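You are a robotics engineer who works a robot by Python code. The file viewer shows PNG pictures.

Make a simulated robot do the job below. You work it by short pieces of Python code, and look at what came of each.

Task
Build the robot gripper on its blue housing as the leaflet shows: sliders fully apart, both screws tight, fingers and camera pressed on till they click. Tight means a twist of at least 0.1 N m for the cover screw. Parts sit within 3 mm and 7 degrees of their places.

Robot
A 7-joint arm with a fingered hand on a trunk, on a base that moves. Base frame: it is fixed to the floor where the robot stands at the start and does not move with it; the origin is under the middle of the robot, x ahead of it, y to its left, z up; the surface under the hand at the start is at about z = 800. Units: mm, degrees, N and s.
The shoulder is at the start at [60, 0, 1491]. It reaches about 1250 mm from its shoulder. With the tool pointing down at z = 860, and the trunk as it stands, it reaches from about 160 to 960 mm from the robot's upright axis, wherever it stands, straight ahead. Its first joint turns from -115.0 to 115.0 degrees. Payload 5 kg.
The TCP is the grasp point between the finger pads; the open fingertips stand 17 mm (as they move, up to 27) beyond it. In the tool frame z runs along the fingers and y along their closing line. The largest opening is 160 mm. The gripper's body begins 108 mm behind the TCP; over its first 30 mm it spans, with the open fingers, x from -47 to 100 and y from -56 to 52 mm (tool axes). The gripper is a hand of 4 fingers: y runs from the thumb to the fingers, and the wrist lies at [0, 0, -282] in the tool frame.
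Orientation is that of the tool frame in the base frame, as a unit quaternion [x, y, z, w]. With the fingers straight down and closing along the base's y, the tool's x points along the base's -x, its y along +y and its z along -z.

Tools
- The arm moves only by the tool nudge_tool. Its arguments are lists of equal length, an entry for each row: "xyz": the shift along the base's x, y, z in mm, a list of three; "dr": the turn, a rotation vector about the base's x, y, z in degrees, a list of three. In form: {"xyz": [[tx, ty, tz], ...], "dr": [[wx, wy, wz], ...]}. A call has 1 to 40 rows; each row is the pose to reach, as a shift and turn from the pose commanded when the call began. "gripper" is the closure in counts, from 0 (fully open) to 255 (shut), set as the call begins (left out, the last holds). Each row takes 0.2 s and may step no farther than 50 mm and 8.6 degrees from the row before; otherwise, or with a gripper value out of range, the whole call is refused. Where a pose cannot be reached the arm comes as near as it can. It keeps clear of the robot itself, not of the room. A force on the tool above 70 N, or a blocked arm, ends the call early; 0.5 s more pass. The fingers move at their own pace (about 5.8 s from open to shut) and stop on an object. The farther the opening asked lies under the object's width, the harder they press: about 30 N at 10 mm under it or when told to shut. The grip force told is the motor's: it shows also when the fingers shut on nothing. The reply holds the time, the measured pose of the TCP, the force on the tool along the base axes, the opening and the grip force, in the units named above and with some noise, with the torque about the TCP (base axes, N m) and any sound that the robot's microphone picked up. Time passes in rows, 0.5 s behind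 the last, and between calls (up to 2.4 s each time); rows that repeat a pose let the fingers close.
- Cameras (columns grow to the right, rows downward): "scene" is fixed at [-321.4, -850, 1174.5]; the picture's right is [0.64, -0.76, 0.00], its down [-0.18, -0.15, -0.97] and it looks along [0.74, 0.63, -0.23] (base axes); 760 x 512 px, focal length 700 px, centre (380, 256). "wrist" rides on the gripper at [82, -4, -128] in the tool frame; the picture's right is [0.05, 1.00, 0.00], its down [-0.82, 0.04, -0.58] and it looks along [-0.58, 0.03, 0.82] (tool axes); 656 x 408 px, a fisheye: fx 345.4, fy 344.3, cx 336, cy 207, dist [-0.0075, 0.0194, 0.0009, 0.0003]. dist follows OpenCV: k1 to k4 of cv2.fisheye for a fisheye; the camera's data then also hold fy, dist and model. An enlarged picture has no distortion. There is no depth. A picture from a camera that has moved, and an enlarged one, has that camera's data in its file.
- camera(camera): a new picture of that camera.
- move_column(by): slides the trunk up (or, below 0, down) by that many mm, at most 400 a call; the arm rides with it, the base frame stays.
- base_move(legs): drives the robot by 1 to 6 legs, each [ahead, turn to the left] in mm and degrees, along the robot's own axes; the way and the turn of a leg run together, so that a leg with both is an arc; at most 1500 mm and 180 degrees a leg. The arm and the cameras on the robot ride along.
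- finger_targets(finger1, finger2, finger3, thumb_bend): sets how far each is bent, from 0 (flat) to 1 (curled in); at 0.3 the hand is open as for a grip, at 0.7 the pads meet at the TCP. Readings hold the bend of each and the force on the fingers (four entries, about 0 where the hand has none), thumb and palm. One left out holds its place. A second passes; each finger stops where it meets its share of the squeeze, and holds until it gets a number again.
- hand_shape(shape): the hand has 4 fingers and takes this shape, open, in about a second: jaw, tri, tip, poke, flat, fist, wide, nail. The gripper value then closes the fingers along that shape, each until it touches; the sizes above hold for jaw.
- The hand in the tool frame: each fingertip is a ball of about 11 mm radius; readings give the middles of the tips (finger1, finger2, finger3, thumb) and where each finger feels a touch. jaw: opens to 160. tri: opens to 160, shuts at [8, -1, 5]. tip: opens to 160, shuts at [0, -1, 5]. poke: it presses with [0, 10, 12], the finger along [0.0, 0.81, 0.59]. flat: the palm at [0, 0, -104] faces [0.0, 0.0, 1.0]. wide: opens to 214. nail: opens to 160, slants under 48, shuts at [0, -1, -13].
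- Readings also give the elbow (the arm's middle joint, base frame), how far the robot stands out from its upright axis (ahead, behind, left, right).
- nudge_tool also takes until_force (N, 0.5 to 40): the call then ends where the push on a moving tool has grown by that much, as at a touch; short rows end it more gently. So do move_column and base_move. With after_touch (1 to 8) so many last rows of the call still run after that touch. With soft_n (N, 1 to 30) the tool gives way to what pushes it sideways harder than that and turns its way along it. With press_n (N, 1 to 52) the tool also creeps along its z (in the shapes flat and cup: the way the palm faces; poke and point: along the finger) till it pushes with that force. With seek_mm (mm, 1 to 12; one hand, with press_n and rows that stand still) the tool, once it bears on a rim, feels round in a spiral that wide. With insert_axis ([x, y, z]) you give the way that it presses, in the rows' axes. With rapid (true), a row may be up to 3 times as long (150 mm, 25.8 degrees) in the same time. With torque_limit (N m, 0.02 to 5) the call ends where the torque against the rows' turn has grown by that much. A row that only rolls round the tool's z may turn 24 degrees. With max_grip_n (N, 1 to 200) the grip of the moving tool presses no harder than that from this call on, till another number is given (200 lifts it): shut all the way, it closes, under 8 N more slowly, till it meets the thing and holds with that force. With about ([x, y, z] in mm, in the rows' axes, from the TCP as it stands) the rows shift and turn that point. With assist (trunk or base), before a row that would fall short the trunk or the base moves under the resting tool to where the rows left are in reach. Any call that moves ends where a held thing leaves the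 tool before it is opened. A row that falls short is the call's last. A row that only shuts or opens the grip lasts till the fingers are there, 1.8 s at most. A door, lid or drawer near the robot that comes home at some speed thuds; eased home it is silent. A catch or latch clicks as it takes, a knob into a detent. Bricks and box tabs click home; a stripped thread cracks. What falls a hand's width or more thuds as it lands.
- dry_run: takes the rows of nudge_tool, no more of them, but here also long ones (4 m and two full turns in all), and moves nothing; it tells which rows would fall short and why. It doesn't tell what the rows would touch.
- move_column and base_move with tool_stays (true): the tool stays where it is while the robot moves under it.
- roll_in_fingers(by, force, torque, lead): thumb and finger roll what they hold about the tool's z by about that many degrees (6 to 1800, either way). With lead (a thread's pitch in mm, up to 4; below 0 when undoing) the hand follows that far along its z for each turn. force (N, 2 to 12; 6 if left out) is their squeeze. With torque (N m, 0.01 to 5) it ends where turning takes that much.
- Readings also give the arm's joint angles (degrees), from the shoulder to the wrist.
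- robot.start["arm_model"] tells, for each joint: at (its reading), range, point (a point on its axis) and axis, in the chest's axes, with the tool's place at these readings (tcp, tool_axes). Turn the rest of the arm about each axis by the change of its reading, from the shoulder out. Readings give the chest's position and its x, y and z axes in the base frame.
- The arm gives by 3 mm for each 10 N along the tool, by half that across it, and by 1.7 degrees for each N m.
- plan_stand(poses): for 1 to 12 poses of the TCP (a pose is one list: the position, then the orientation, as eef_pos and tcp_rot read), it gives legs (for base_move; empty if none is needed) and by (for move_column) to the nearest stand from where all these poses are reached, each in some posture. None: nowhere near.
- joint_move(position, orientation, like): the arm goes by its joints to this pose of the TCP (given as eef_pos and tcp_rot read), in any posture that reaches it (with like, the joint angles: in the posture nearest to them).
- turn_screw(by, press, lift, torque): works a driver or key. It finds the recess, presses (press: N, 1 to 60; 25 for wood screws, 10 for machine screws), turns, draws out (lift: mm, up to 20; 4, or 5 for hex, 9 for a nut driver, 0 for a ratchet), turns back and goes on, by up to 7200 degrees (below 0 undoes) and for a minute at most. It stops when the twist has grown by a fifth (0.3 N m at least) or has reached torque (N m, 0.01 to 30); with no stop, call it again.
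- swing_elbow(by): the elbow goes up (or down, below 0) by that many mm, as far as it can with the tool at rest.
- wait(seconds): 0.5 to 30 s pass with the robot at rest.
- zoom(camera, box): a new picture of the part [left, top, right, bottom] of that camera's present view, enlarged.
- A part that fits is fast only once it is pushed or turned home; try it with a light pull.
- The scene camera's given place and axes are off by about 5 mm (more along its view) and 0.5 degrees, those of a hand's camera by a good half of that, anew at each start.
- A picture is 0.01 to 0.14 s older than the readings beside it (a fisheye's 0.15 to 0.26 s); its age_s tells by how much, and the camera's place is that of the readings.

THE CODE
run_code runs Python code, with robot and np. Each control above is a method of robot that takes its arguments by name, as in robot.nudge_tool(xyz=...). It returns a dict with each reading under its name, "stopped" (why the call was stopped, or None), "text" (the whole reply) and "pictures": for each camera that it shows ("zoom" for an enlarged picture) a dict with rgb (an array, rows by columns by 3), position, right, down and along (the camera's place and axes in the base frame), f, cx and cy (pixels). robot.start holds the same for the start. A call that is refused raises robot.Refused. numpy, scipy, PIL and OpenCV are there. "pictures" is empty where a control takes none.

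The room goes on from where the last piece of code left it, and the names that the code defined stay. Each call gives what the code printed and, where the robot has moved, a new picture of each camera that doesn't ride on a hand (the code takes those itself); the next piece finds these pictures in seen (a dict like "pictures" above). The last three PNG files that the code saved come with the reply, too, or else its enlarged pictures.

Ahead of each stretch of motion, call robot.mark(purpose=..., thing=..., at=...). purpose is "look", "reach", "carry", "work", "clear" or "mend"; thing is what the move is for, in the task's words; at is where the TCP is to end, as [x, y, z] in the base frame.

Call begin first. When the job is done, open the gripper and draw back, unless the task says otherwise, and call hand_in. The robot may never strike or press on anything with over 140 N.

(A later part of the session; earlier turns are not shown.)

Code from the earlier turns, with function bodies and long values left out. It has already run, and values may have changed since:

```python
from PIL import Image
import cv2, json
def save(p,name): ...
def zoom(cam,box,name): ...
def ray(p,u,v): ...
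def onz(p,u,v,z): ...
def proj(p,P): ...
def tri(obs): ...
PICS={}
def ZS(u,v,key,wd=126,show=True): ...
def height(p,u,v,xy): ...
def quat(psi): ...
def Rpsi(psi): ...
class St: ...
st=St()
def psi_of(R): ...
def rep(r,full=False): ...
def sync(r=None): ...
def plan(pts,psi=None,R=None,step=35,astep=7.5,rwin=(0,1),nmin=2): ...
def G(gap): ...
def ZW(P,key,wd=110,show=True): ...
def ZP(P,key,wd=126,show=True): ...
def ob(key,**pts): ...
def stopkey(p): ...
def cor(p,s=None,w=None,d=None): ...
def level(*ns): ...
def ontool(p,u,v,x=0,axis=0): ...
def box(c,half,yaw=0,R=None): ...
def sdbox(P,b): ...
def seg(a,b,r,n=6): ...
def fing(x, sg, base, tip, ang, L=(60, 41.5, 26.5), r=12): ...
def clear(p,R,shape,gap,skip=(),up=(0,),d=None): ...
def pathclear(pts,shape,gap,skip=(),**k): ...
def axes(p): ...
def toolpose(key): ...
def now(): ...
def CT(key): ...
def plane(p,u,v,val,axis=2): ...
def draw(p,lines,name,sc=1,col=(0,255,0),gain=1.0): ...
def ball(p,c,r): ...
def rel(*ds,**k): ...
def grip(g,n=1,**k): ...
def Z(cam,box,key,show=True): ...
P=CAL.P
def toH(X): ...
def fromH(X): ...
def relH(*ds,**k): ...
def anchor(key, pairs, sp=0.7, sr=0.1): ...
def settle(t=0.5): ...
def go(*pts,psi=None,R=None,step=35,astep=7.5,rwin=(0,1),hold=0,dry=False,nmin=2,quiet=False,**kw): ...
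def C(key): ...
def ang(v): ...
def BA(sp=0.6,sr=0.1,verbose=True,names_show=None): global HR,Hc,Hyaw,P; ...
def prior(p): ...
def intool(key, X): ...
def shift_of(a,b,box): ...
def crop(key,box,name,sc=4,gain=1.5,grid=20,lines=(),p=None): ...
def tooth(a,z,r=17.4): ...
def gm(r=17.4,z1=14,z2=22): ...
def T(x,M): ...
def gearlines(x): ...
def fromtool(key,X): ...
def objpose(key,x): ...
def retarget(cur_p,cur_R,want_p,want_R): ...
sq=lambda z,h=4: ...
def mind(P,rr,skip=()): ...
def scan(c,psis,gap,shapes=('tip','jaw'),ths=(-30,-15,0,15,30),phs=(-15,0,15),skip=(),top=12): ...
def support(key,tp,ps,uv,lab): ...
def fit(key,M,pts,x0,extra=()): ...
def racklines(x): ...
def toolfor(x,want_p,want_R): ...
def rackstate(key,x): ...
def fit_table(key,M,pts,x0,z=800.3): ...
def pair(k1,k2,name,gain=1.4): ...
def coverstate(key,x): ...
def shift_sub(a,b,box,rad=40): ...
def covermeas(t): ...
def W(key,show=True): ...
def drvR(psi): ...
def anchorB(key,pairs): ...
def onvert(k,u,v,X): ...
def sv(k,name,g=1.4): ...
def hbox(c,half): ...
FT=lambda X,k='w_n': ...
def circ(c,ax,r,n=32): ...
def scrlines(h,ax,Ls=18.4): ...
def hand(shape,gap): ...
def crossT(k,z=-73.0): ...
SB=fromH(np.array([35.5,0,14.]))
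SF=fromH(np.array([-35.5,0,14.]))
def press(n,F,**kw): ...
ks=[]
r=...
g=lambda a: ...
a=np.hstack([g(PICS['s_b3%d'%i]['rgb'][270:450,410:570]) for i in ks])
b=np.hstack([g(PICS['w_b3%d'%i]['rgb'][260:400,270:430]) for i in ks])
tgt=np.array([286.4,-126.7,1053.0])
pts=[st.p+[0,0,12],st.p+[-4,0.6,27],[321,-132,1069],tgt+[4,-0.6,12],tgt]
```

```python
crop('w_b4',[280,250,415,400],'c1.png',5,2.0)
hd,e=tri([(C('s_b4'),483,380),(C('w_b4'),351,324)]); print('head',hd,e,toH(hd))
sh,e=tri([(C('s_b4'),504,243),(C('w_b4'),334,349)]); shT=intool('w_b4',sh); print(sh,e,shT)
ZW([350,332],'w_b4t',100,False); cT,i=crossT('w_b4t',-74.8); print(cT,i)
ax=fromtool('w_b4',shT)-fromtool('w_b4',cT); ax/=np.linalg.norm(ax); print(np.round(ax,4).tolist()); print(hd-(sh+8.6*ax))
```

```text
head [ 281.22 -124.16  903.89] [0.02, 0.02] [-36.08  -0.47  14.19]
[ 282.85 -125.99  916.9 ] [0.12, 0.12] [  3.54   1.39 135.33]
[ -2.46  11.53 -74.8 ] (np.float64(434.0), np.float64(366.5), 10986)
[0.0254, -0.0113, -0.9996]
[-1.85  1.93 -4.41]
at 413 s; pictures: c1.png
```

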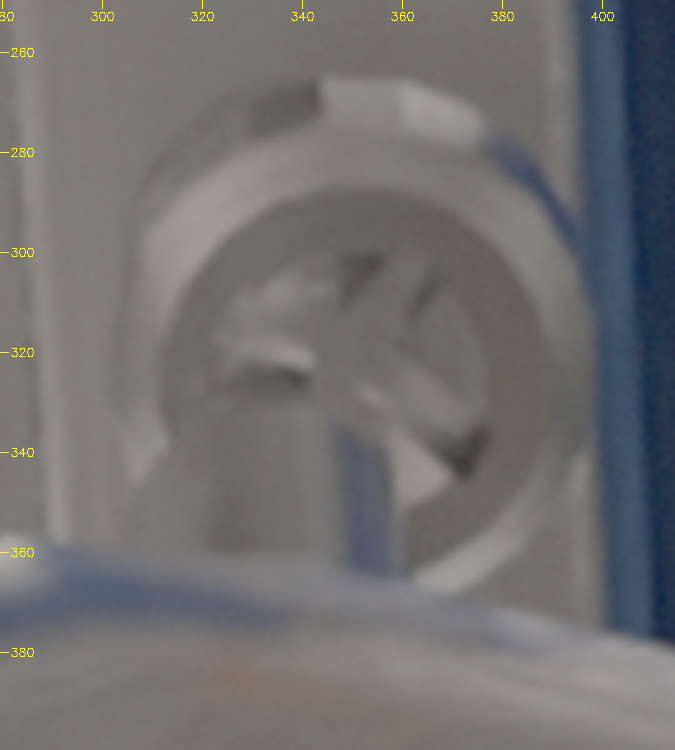

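```python
rel([-1.6,1.5,-2.8],step=1.5); settle()
ZP(SF+[0,0,4],'s_b5',50,True); ZW([335,90],'w_b5',40,True)
```

```text
t 414.0 pos [285.4, -124.5, 1048.8] cmd [ 284.8 -125.2 1050.2] psi -285.9 zax [-0.013, 0.03, -0.999] F [-0.9, -0.3, -2.8] T [-0.03, -0.05, 0.01] gap 22.3 grip 29.4 ff [4.4, 18.1, 7.1, 0.0, 22.7, 0.0] stop None {'touch': [[20.0, 24.1, -16.0], [-0.4, 29.3, 6.6], [-21.8, 18.8, -3.5], [0.6, -13.1, 2.7]], "joints allow a turn about the tool's z of": [160.0, -110.0]}
t 414.5 pos [285.4, -124.5, 1048.8] cmd [ 284.8 -125.2 1050.2] psi -285.9 zax [-0.013, 0.03, -0.999] F [0.8, -0.9, -3.5] T [-0.01, -0.02, 0.0] gap 22.3 grip 29.6 ff [4.4, 18.1, 7.0, 0.1, 22.7, 0.1] stop None {'mean force': [-0.01, 0.11, -2.71], 'touch': [[19.9, 23.9, -16.6], [-0.4, 28.6, 7.1], [-21.8, 19.4, -2.7], [0.2, -12.4, 3.5]]}
at 415 s; pictures: scene, s_b5.png, w_b5.png
```

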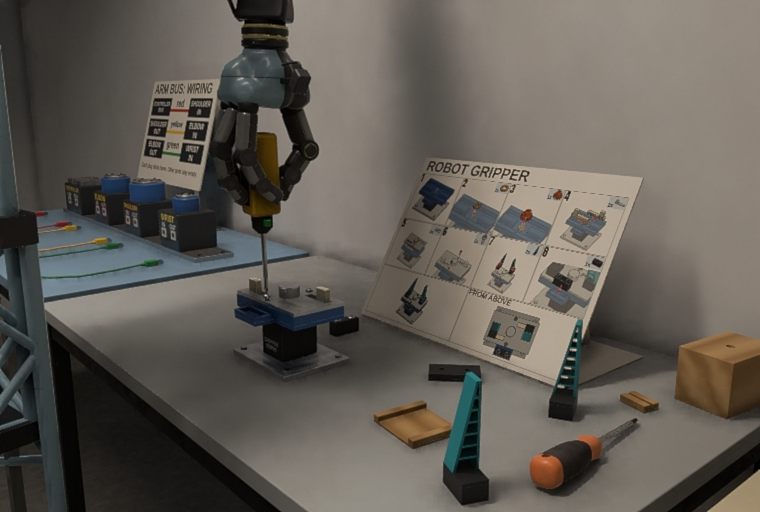

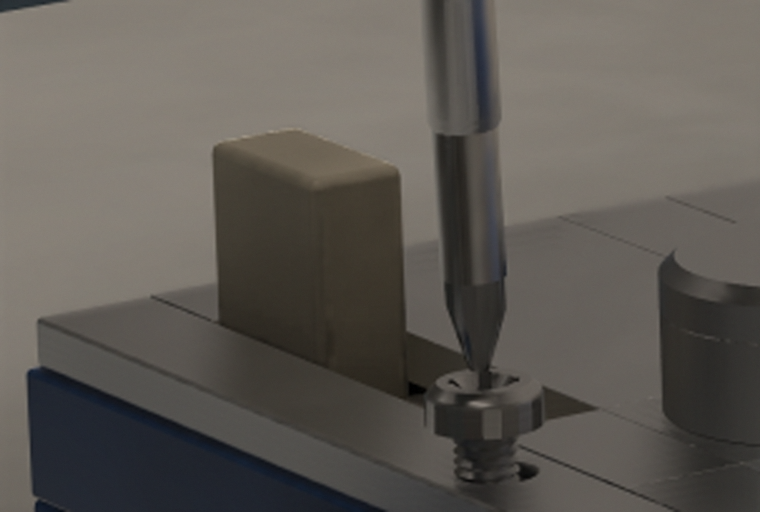

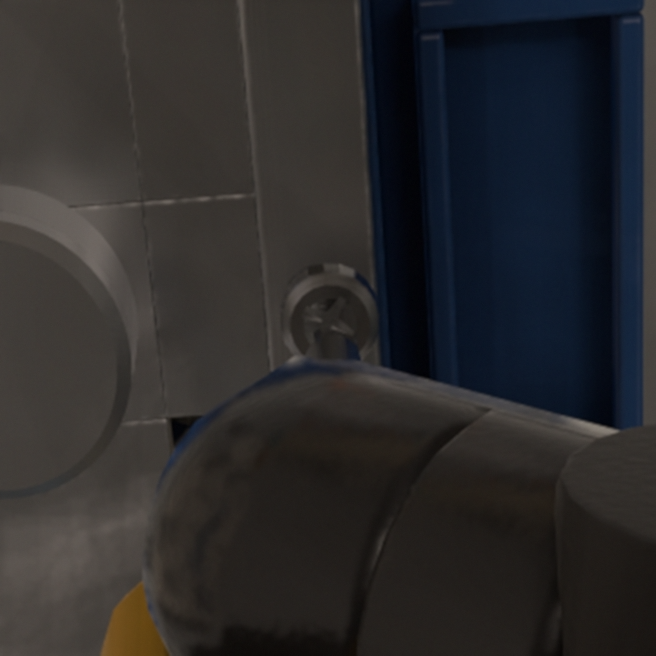

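```python
r=rel([0,-0.2,-7],step=0.9,until_force=3)
ZP(SF+[0,0,4],'s_b6',50,True)
if r['stopped'] and r['eef_pos'][2]<1046.3:
    robot.mark(purpose='work',thing='screw',at=[284.8,-125.4,1040.0])
    r=press(30,10)
    ZP(SF+[0,0,4],'s_b7',50,True)
```

```text
t 416.5 pos [285.9, -125.9, 1044.8] cmd [ 284.8  -125.35 1044.78] psi -285.9 zax [-0.013, 0.03, -0.999] F [0.3, 0.2, -1.5] T [-0.06, -0.02, 0.0] gap 21.8 grip 30.0 ff [4.4, 18.9, 7.4, 0.0, 22.5, 0.1] stop stopped in row 7: the force on the tool changed by as much as was asked; the commanded pose now lies on the row's line, as far along as the tool got {'touch': [[20.7, 23.5, -15.0], [0.5, 29.5, 8.0], [-21.5, 19.3, -3.3], [-0.3, -12.6, 2.9]], "joints allow a turn about the tool's z of": [160.0, -110.0], 'stopped in row 7': "the force on the tool changed by as much as was asked; the commanded pose now lies on the row's line, as far along as the tool got"}
t 422.6 pos [283.5, -126.9, 1040.9] cmd [ 284.8  -125.35 1044.78] psi -285.9 zax [-0.013, 0.03, -0.999] F [-1.1, -0.1, 5.1] T [0.01, -0.03, 0.0] gap 22.5 grip 29.9 ff [4.4, 19.8, 7.2, 0.0, 23.7, 0.0] stop None {'mean force': [-0.03, -0.05, 5.52], 'touch': [[19.7, 25.2, -14.4], [0.2, 29.4, 6.3], [-22.1, 19.5, -2.7], [0.4, -13.0, 3.0]], "joints allow a turn about the tool's z of": [160.0, -100.0]}
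at 423 s; pictures: scene, s_b6.png, s_b7.png
```

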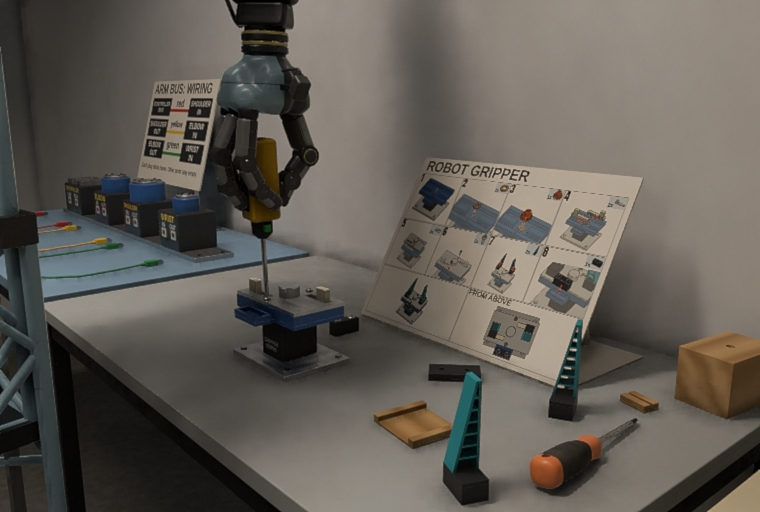

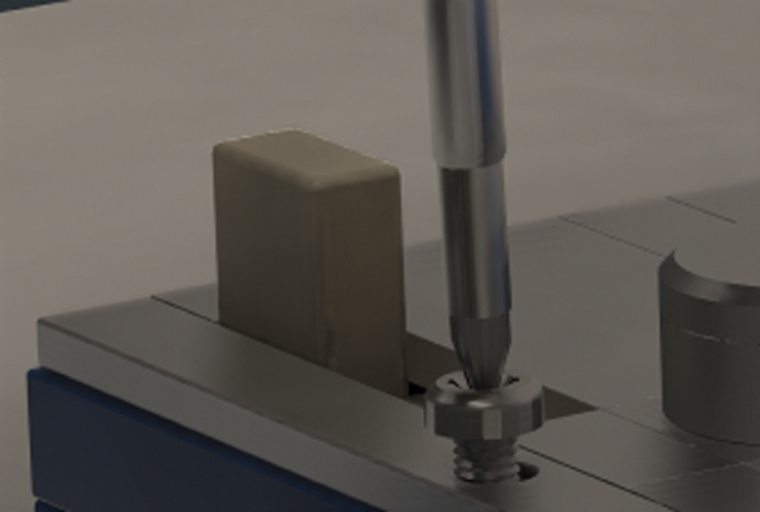

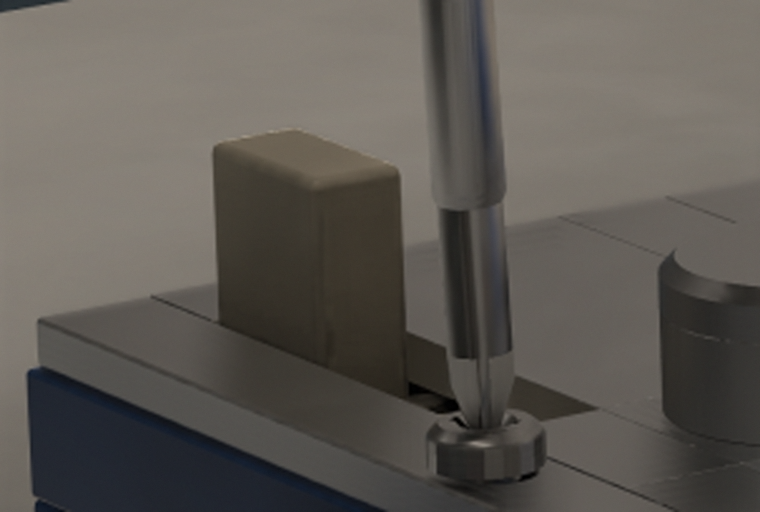

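```python
Ts=[]
for i in range(8):
    r=press(3,10); Ts.append(r['torque'][2])
    if sum(t>0.15 for t in Ts)>=2 or Ts[-1]>0.4: break
print(Ts)
ZP(SF+[0,0,0],'s_b8',50,True)
```

```text
t 426.6 pos [284.7, -125.9, 1039.4] cmd [ 284.8  -125.35 1044.78] psi -285.8 zax [-0.01, 0.03, -1.0] F [0.2, 0.1, 5.4] T [0.03, -0.04, 0.12] gap 21.6 grip 30.3 ff [4.5, 20.0, 6.8, 0.0, 23.1, 0.0] stop None {'mean force': [0.92, -0.04, 4.65], 'touch': [[20.1, 25.2, -14.0], [-0.1, 29.1, 5.7], [-22.0, 19.4, -1.5], [-0.1, -13.2, 2.4]], "joints allow a turn about the tool's z of": [160.0, -100.0]}
t 427.8 pos [285.2, -126.5, 1039.1] cmd [ 284.8  -125.35 1044.78] psi -284.8 zax [-0.014, 0.032, -0.999] F [1.2, 2.3, 5.4] T [0.01, -0.03, 0.62] gap 21.6 grip 30.4 ff [6.1, 20.4, 4.9, 0.1, 23.5, 0.0] stop None {'mean force': [1.57, 2.8, 6.36], 'touch': [[20.9, 23.8, -14.9], [0.2, 29.5, 5.7], [-21.1, 15.1, 1.2], [-0.4, -12.9, 2.8]], "joints allow a turn about the tool's z of": [160.0, -100.0], 'heard': 'click'}
[0.12, 0.62]
at 428 s; pictures: scene, s_b8.png
```

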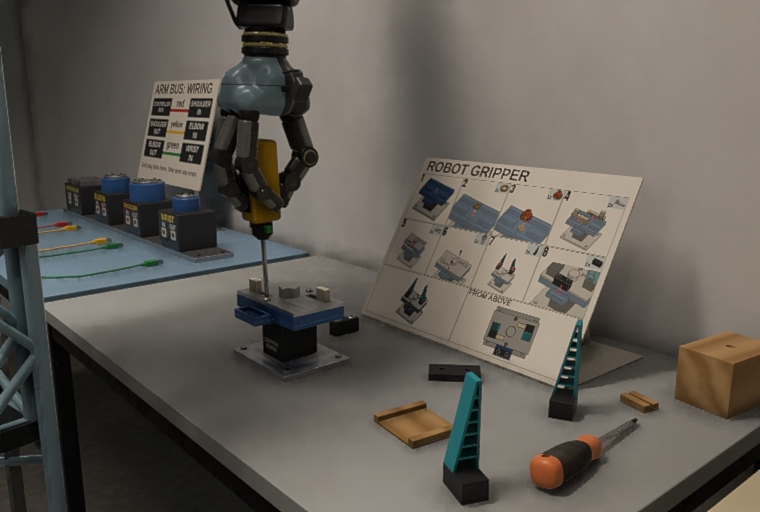

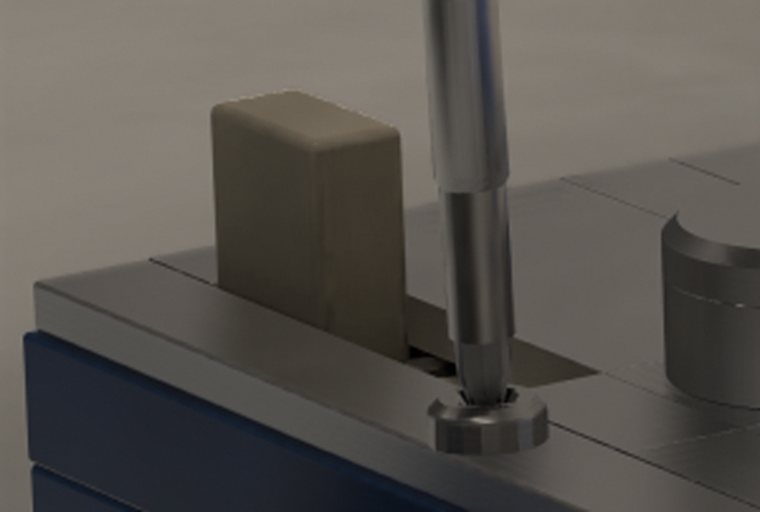

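```python
st.p[2]=1037.0
robot.mark(purpose='carry',thing='electric driver',at=[580.0,-648.0,952.0])
rel([0,0,14],[0,0,45],step=12); r=settle()
ZW([335,90],'w_b9',40,True); ZW([350,332],'w_b9t',100,False); ZP(st.p+[0,0,-110],'s_b9',130,True)
```

```text
t 429.4 pos [287.1, -127.0, 1081.3] cmd [ 284.8  -125.35 1082.  ] psi -286.0 zax [-0.011, 0.032, -0.999] F [0.1, 0.4, -3.4] T [0.02, -0.02, 0.0] gap 18.6 grip 30.1 ff [5.4, 16.2, 9.2, 0.0, 23.5, 0.1] stop None {'touch': [[19.6, 23.2, -17.5], [-0.4, 29.4, 6.5], [-22.3, 27.4, -12.2], [0.0, -11.9, 3.0]], "joints allow a turn about the tool's z of": [160.0, -120.0]}
t 429.9 pos [287.0, -126.8, 1081.0] cmd [ 284.8  -125.35 1082.  ] psi -286.0 zax [-0.011, 0.032, -0.999] F [0.2, -0.9, -2.8] T [-0.02, -0.02, 0.0] gap 19.2 grip 30.1 ff [5.5, 17.2, 9.4, 0.0, 24.8, 0.0] stop None {'mean force': [0.01, -0.16, -2.95], 'touch': [[20.0, 23.2, -17.4], [-0.1, 29.5, 6.7], [-21.9, 27.0, -11.8], [-0.7, -13.4, 2.3]]}
at 430 s; pictures: scene, w_b9.png, s_b9.png
```

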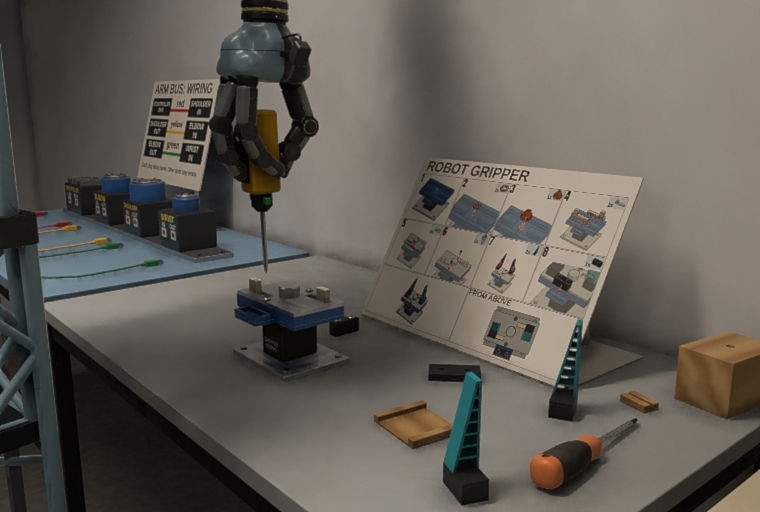

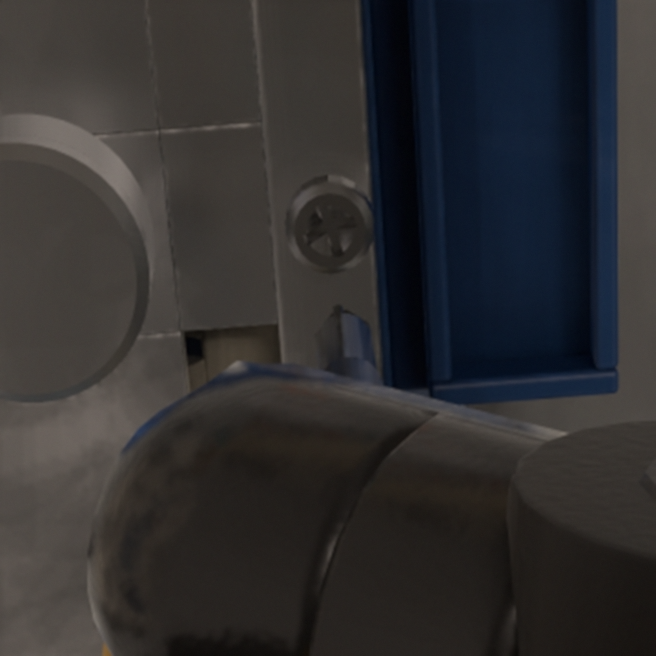

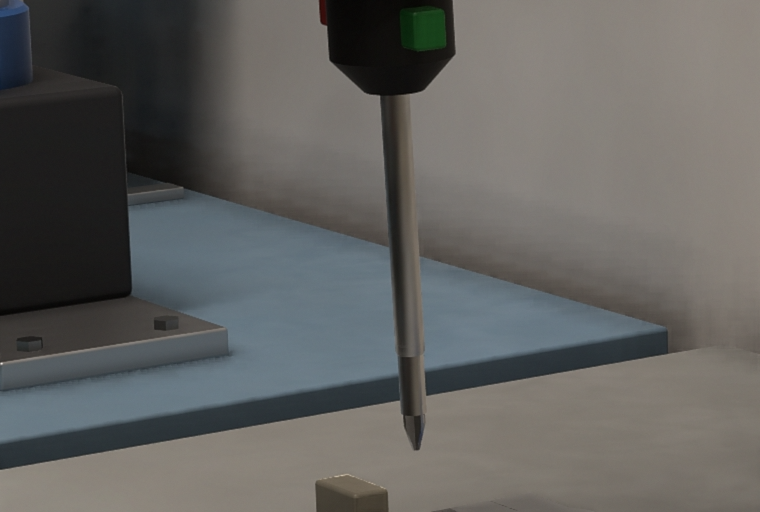

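```python
sh,e=tri([(C('s_b9'),414,414),(C('w_b9'),343,336)]); shT=intool('w_b9',sh); print(sh,e,shT)
cT,i=crossT('w_b9t',shT[2]-210.3); print(cT,i)
axT=shT-cT; axT/=np.linalg.norm(axT); tipT=shT+8.6*axT; print(np.round(axT,4).tolist(),tipT)
print('shaft top seen',onvert('s_b9',395,95,sh)-sh, 'model',fromtool('w_b9',shT-axT*77)-sh)
RD=drvR(-286); tgt=np.array([575.6,-647.8,883.])-RD.apply(tipT)+[-0.3,1.8,0]
pts=[[335,-250,1092],[430,-470,1095],[520,-600,1080],tgt+[-6,5,22],tgt]
print(tgt,pathclear([np.array(p,float) for p in pts],'drv',24,skip=('driver','bar'),R=RD))
go(*pts,R=RD); st.psi=-286; settle()
ZP(P['bhole']+np.array([0,0,8]),'s_c1',50,True); ZW([335,90],'w_c1',40,True); ZW([350,332],'w_c1t',100,False)
```

```text
[ 281.15 -124.52  942.5 ] [0.26, 0.26] [  3.86   2.46 138.8 ]
[ -4.16  11.63 -71.5 ] (np.float64(427.1), np.float64(325.2), 10245)
[0.0381, -0.0436, 0.9983] [  4.18   2.08 147.39]
shaft top seen [-1.55  1.3  76.13] model [-1.45  1.39 76.99]
[ 583.08 -649.72 1030.21] [('block', 9), ('wall', 19), ('scrF', 27), ('knob0', 28)]
t 435.0 pos [582.9, -650.9, 1029.2] cmd [ 583.08 -649.72 1030.21] psi -285.9 zax [-0.021, 0.047, -0.999] F [0.0, -0.7, -2.6] T [-0.04, -0.02, 0.03] gap 18.9 grip 29.8 ff [5.5, 18.6, 9.5, 0.0, 24.1, 0.1] stop None {'touch': [[19.9, 23.5, -17.6], [-0.3, 29.2, 6.8], [-22.0, 28.2, -12.3], [0.1, -12.5, 3.0]], "joints allow a turn about the tool's z of": [50.0, -330.0]}
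t 435.5 pos [583.6, -650.0, 1028.7] cmd [ 583.08 -649.72 1030.21] psi -285.9 zax [-0.027, 0.055, -0.998] F [0.3, -0.7, -3.7] T [-0.03, 0.01, -0.01] gap 18.8 grip 30.1 ff [5.8, 18.5, 9.4, 0.0, 24.0, 0.0] stop None {'mean force': [0.45, -0.04, -3.18], 'touch': [[20.3, 24.3, -17.0], [0.4, 28.7, 6.7], [-22.3, 27.9, -12.1], [0.1, -13.5, 2.9]]}
at 435 s; pictures: scene, s_c1.png, w_c1.png
```

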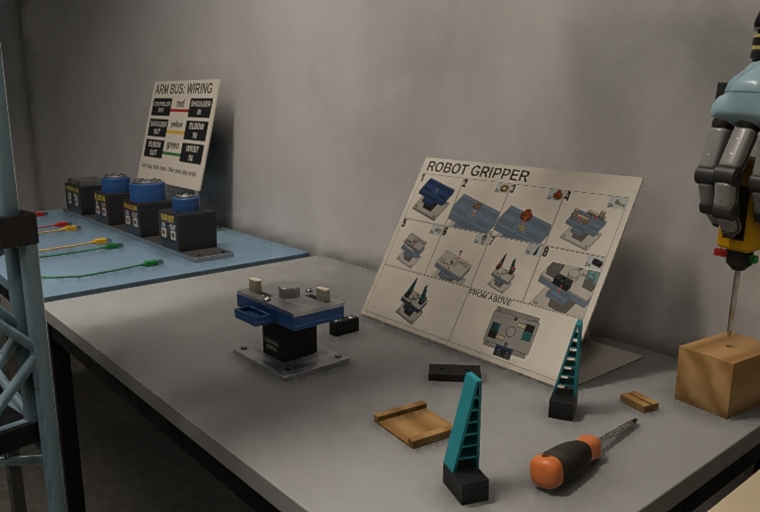

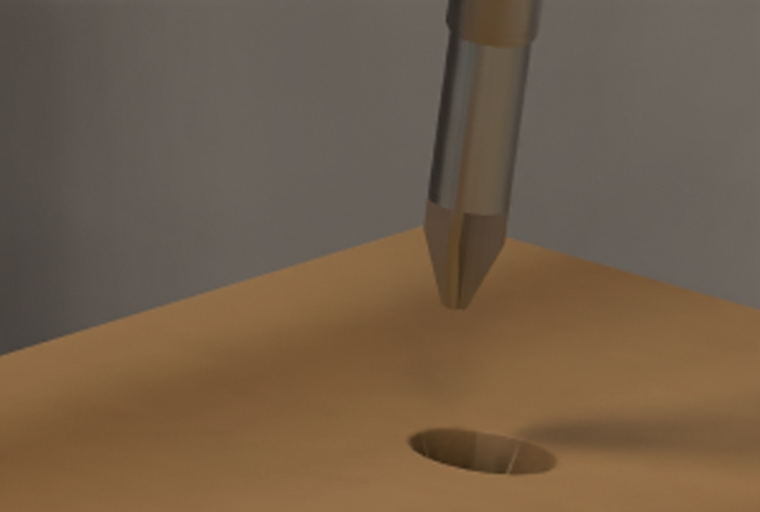

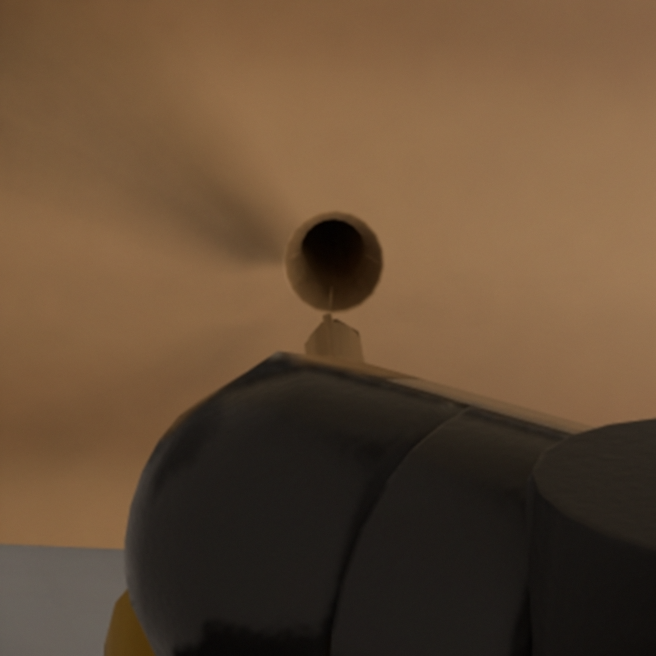

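```python
ho,e=tri([(C('s_c1'),482,451),(C('w_c1'),334,261)]); print('hole',ho,e)
sh,e=tri([(C('s_c1'),468,207),(C('w_c1'),333,345)]); shT=intool('w_c1',sh); print('sh',sh,e,shT)
cT,i=crossT('w_c1t',shT[2]-210.3); ax=fromtool('w_c1',shT)-fromtool('w_c1',cT); ax/=np.linalg.norm(ax); print(np.round(ax,4).tolist())
d=(ho-sh-8.6*ax)*[1,1,0]; print(d)
if np.linalg.norm(d)<6 and np.linalg.norm(ax[:2])<0.025:
    d*=0.85
    r=rel(d+[0,0,-8],d+ax*25,d+ax*84,step=5,until_force=4.5); settle()
    ZP(P['bhole']+np.array([0,0,50]),'s_c2',150,True)
```

```text
hole [ 575.52 -647.47  871.08] [0.35, 0.35]
sh [ 576.87 -644.51  890.64] [0.14, 0.14] [  2.86   1.25 138.9 ]
[0.0166, 0.0095, -0.9998]
[-1.49 -3.05 -0.  ]
t 439.8 pos [583.5, -652.4, 952.2] cmd [ 583.15 -651.55  952.14] psi -285.7 zax [-0.028, 0.054, -0.998] F [0.2, 0.1, -1.9] T [0.0, 0.01, 0.0] gap 18.8 grip 29.8 ff [5.7, 19.3, 10.1, 0.1, 23.8, 0.0] stop stopped in row 19: the force on the tool changed by as much as was asked; the commanded pose now lies on the row's line, as far along as the tool got {'touch': [[19.0, 24.6, -15.8], [0.0, 28.7, 7.1], [-21.6, 28.3, -12.0], [-0.2, -12.8, 2.6]], "joints allow a turn about the tool's z of": [40.0, -310.0], 'stopped in row 19': "the force on the tool changed by as much as was asked; the commanded pose now lies on the row's line, as far along as the tool got"}
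t 440.3 pos [583.7, -652.5, 952.1] cmd [ 583.15 -651.55  952.14] psi -285.7 zax [-0.028, 0.054, -0.998] F [-0.3, 1.2, -1.5] T [-0.01, 0.05, 0.0] gap 18.7 grip 29.5 ff [5.6, 19.4, 10.1, 0.0, 23.3, 0.0] stop None {'mean force': [-0.45, 0.36, -1.41], 'touch': [[20.3, 23.6, -16.7], [-0.5, 28.9, 7.4], [-22.4, 27.7, -12.5], [0.4, -12.6, 3.2]]}
at 440 s; pictures: scene, s_c2.png
```

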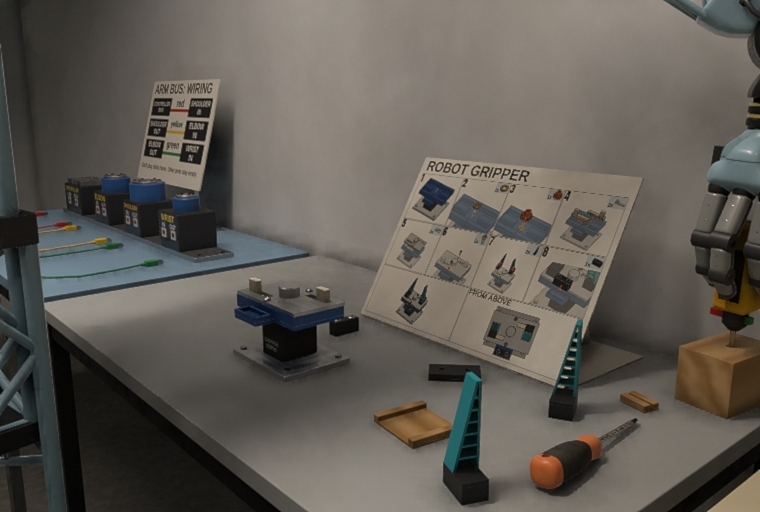

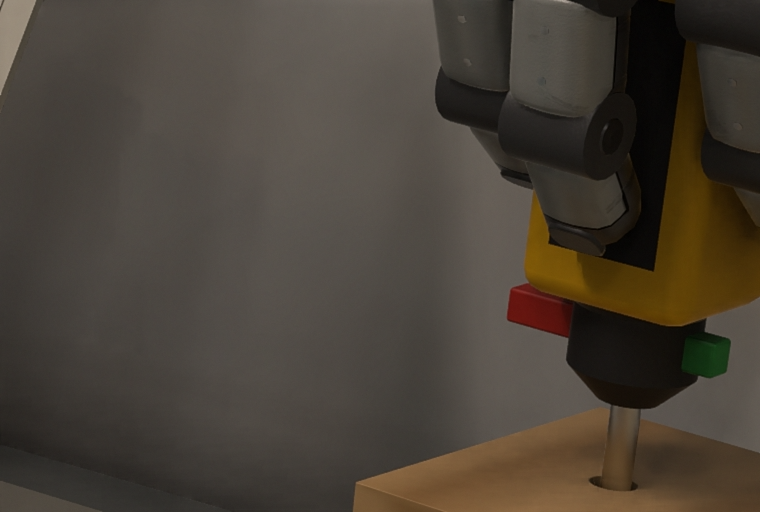

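```python
robot.mark(purpose='clear',thing='electric driver',at=[430.0,-530.0,1040.0])
grip(G(68))
W('w_c3')
ZS(508,334,'s_top',62,False); sv('s_top','a.png',1.6)
ZS(502,273,'s_st7',56,False); ZS(411,300,'s_fin',56,False); pair('s_st7','s_fin','b.png',1.6)
```

```text
t 442.2 pos [583.7, -652.3, 952.1] cmd [ 583.15 -651.55  952.14] psi -285.9 zax [-0.025, 0.056, -0.998] F [0.0, -0.2, -0.6] T [0.0, -0.01, -0.02] gap 76.7 grip 0.1 ff [0.1, 0.0, 0.1, 0.0, 0.0, 0.0] stop None {'mean force': [0.35, -0.14, -0.56], "joints allow a turn about the tool's z of": [40.0, -310.0]}
[[29.4, 50.2, 5.3], [-0.6, 59.6, 6.5], [-30.0, 47.7, 5.6], [-0.6, -46.8, 4.2]]
at 442 s; pictures: scene, w_c3.png, a.png, b.png
```

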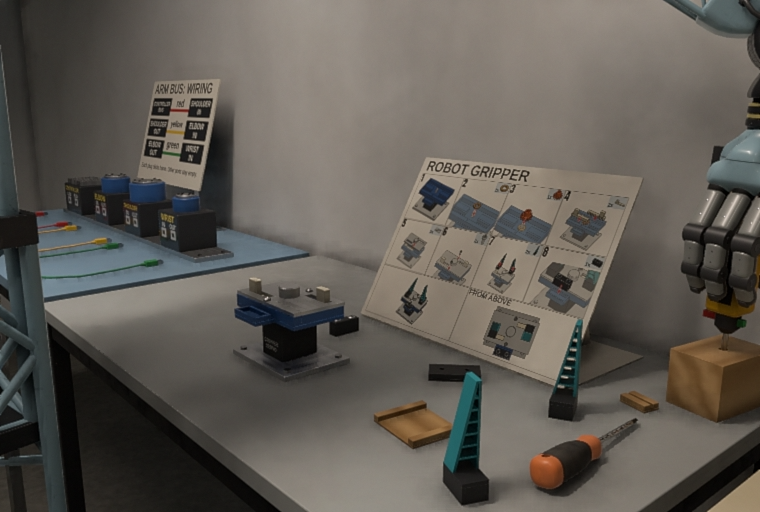

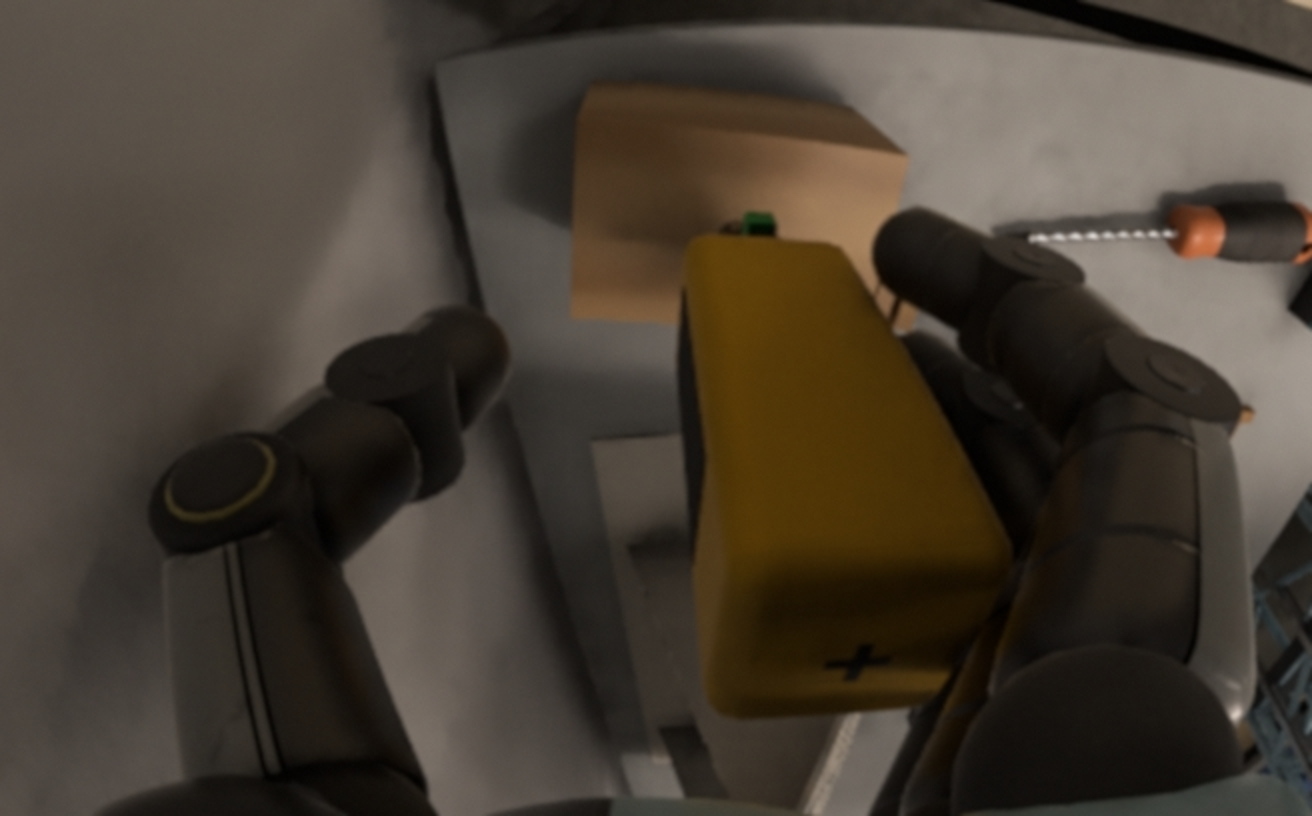

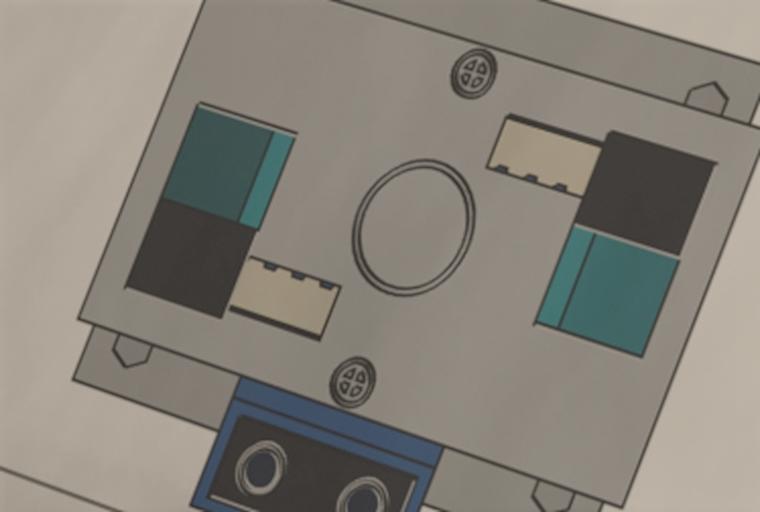

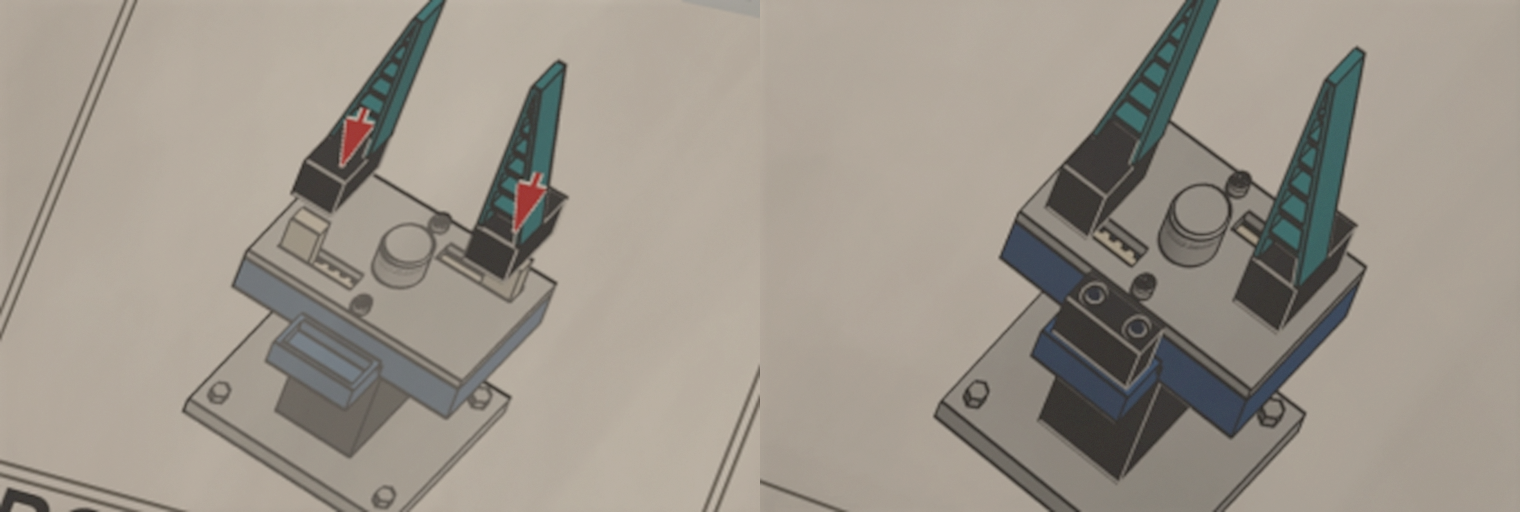

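```python
r=settle(); print(r['fingertips'],r['finger forces'],r.get('touch'))
ZS(715,370,'s_c4',110,True); ZS(720,270,'s_c5',150,True); W('w_c4')
```

```text
t 442.9 pos [583.5, -652.2, 952.2] cmd [ 583.15 -651.55  952.14] psi -285.9 zax [-0.025, 0.056, -0.998] F [-1.3, 0.3, 0.4] T [0.0, 0.0, -0.02] gap 72.1 grip 0.1 ff [0.3, 0.2, 0.2, 0.0, 0.1, 0.0] stop None {'mean force': [-0.66, -0.26, 0.23], 'touch': [[21.5, 40.6, 6.0], [-0.1, 43.7, 6.5], [-21.5, 41.4, 5.9], None]}
[[29.6, 44.8, 5.6], [0.0, 54.5, 6.1], [-29.9, 44.9, 6.1], [-0.6, -46.8, 4.2]] [0.3, 0.2, 0.2, 0.0, 0.1, 0.0] [[21.5, 40.6, 6.0], [-0.1, 43.7, 6.5], [-21.5, 41.4, 5.9], None]
at 443 s; pictures: scene, s_c4.png, s_c5.png, w_c4.png
```

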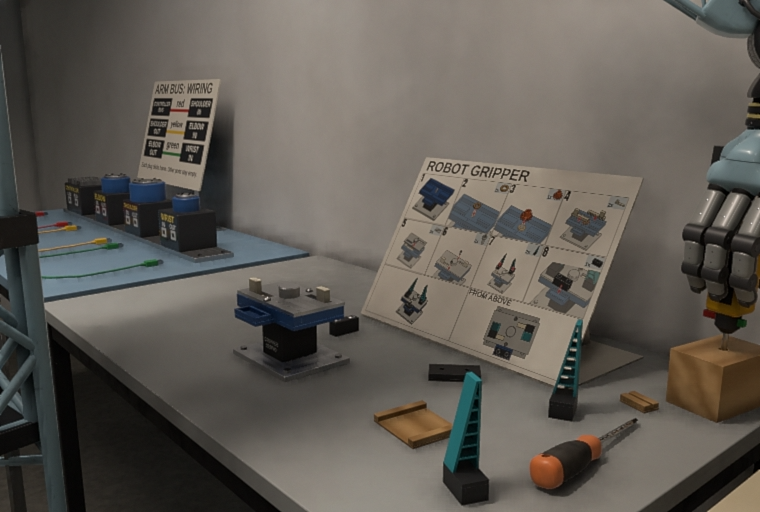

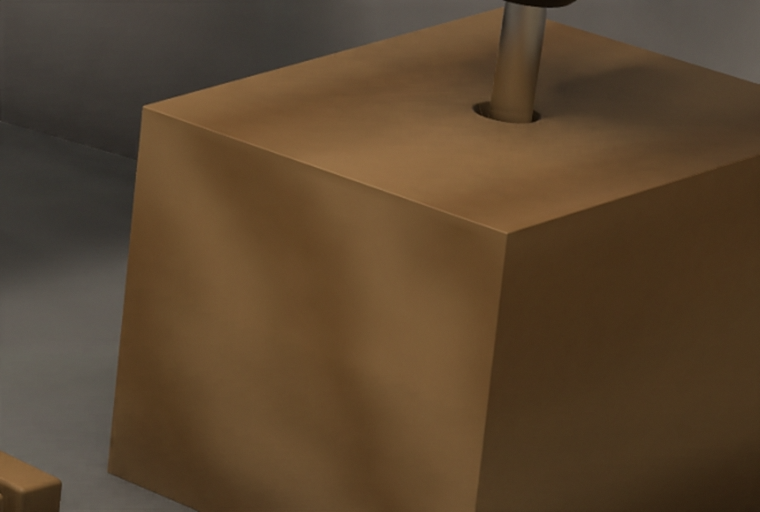

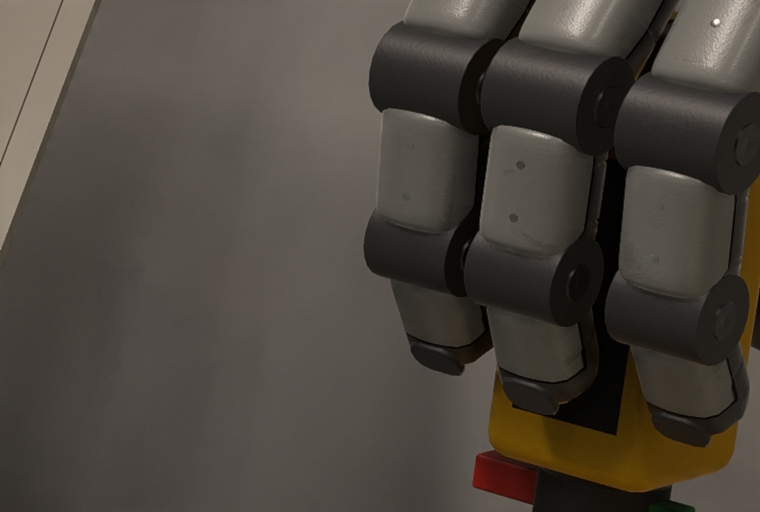

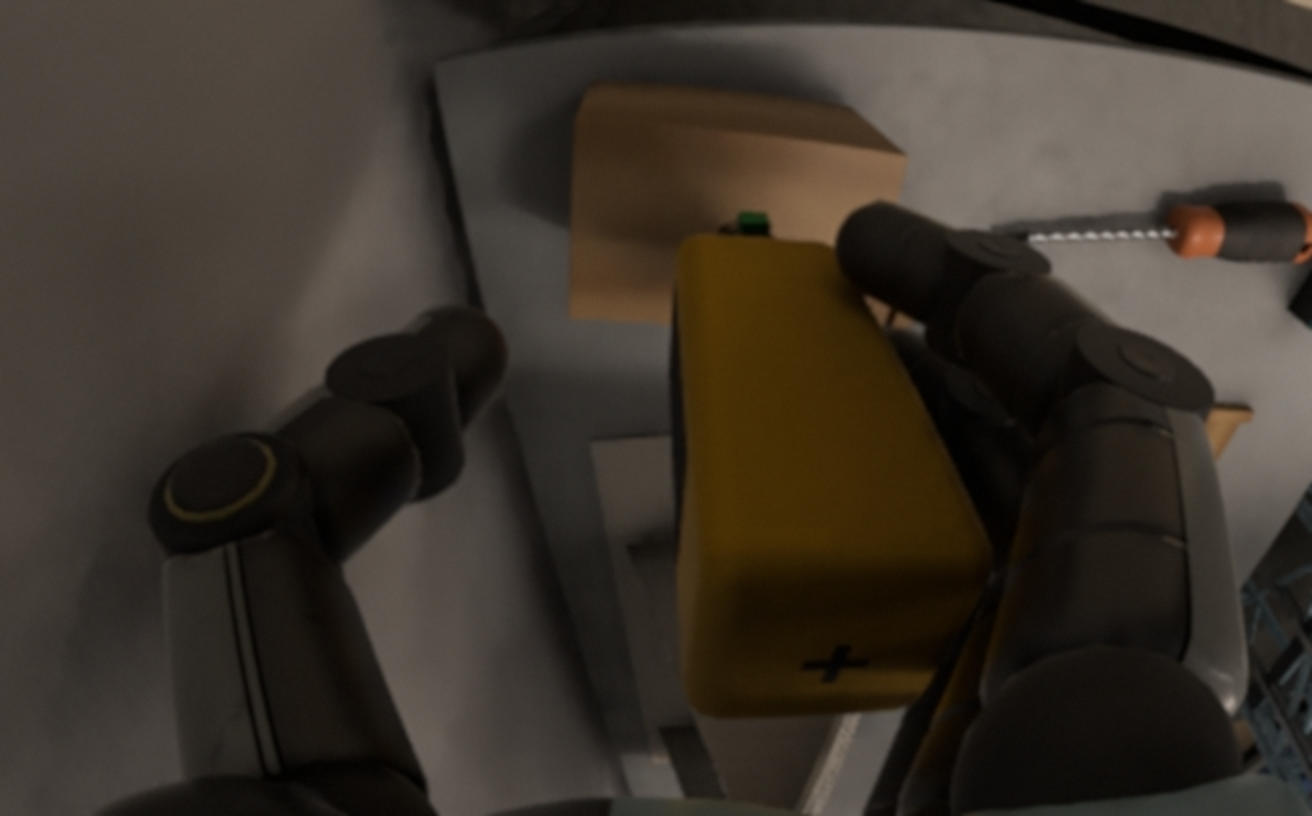

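```python
h2=onz(C('s_c4'),507,112,871); print(h2,h2-P['bhole'],onz(C('s_c4'),143,107,870.7),P['blkL'],onz(C('s_c4'),507,234,870.7))
d=st.R.apply([0,23,0]); d[2]=3
rel(d,step=8); r=settle(); print(r['fingertips'],r['finger forces'])
W('w_c6')
```

```text
[ 558.89 -643.78  871.  ] [-16.54   4.12  -0.15] [ 520.35 -593.84  870.7 ] [ 538.02 -599.85  870.68] [ 498.   -659.94  870.7 ]
t 444.6 pos [562.3, -647.2, 956.5] cmd [ 561.06 -645.24  955.14] psi -285.9 zax [-0.022, 0.056, -0.998] F [0.2, 0.2, 0.7] T [-0.04, 0.01, 0.02] gap 68.7 grip 0.0 ff [0.1, 0.0, 0.0, 0.0, 0.0, 0.1] stop None {"joints allow a turn about the tool's z of": [50.0, -310.0]}
t 445.1 pos [562.3, -647.3, 956.4] cmd [ 561.06 -645.24  955.14] psi -285.9 zax [-0.025, 0.056, -0.998] F [-0.4, -0.2, 0.7] T [-0.02, 0.02, 0.0] gap 68.6 grip 0.1 ff [0.1, 0.0, 0.1, 0.0, 0.0, 0.0] stop None {'mean force': [-0.02, 0.0, 0.07]}
[[30.4, 44.9, 7.0], [-0.4, 45.2, 5.6], [-29.9, 44.9, 6.1], [-0.6, -46.8, 4.2]] [0.1, 0.0, 0.1, 0.0, 0.0, 0.0]
at 445 s; pictures: scene, w_c6.png
```

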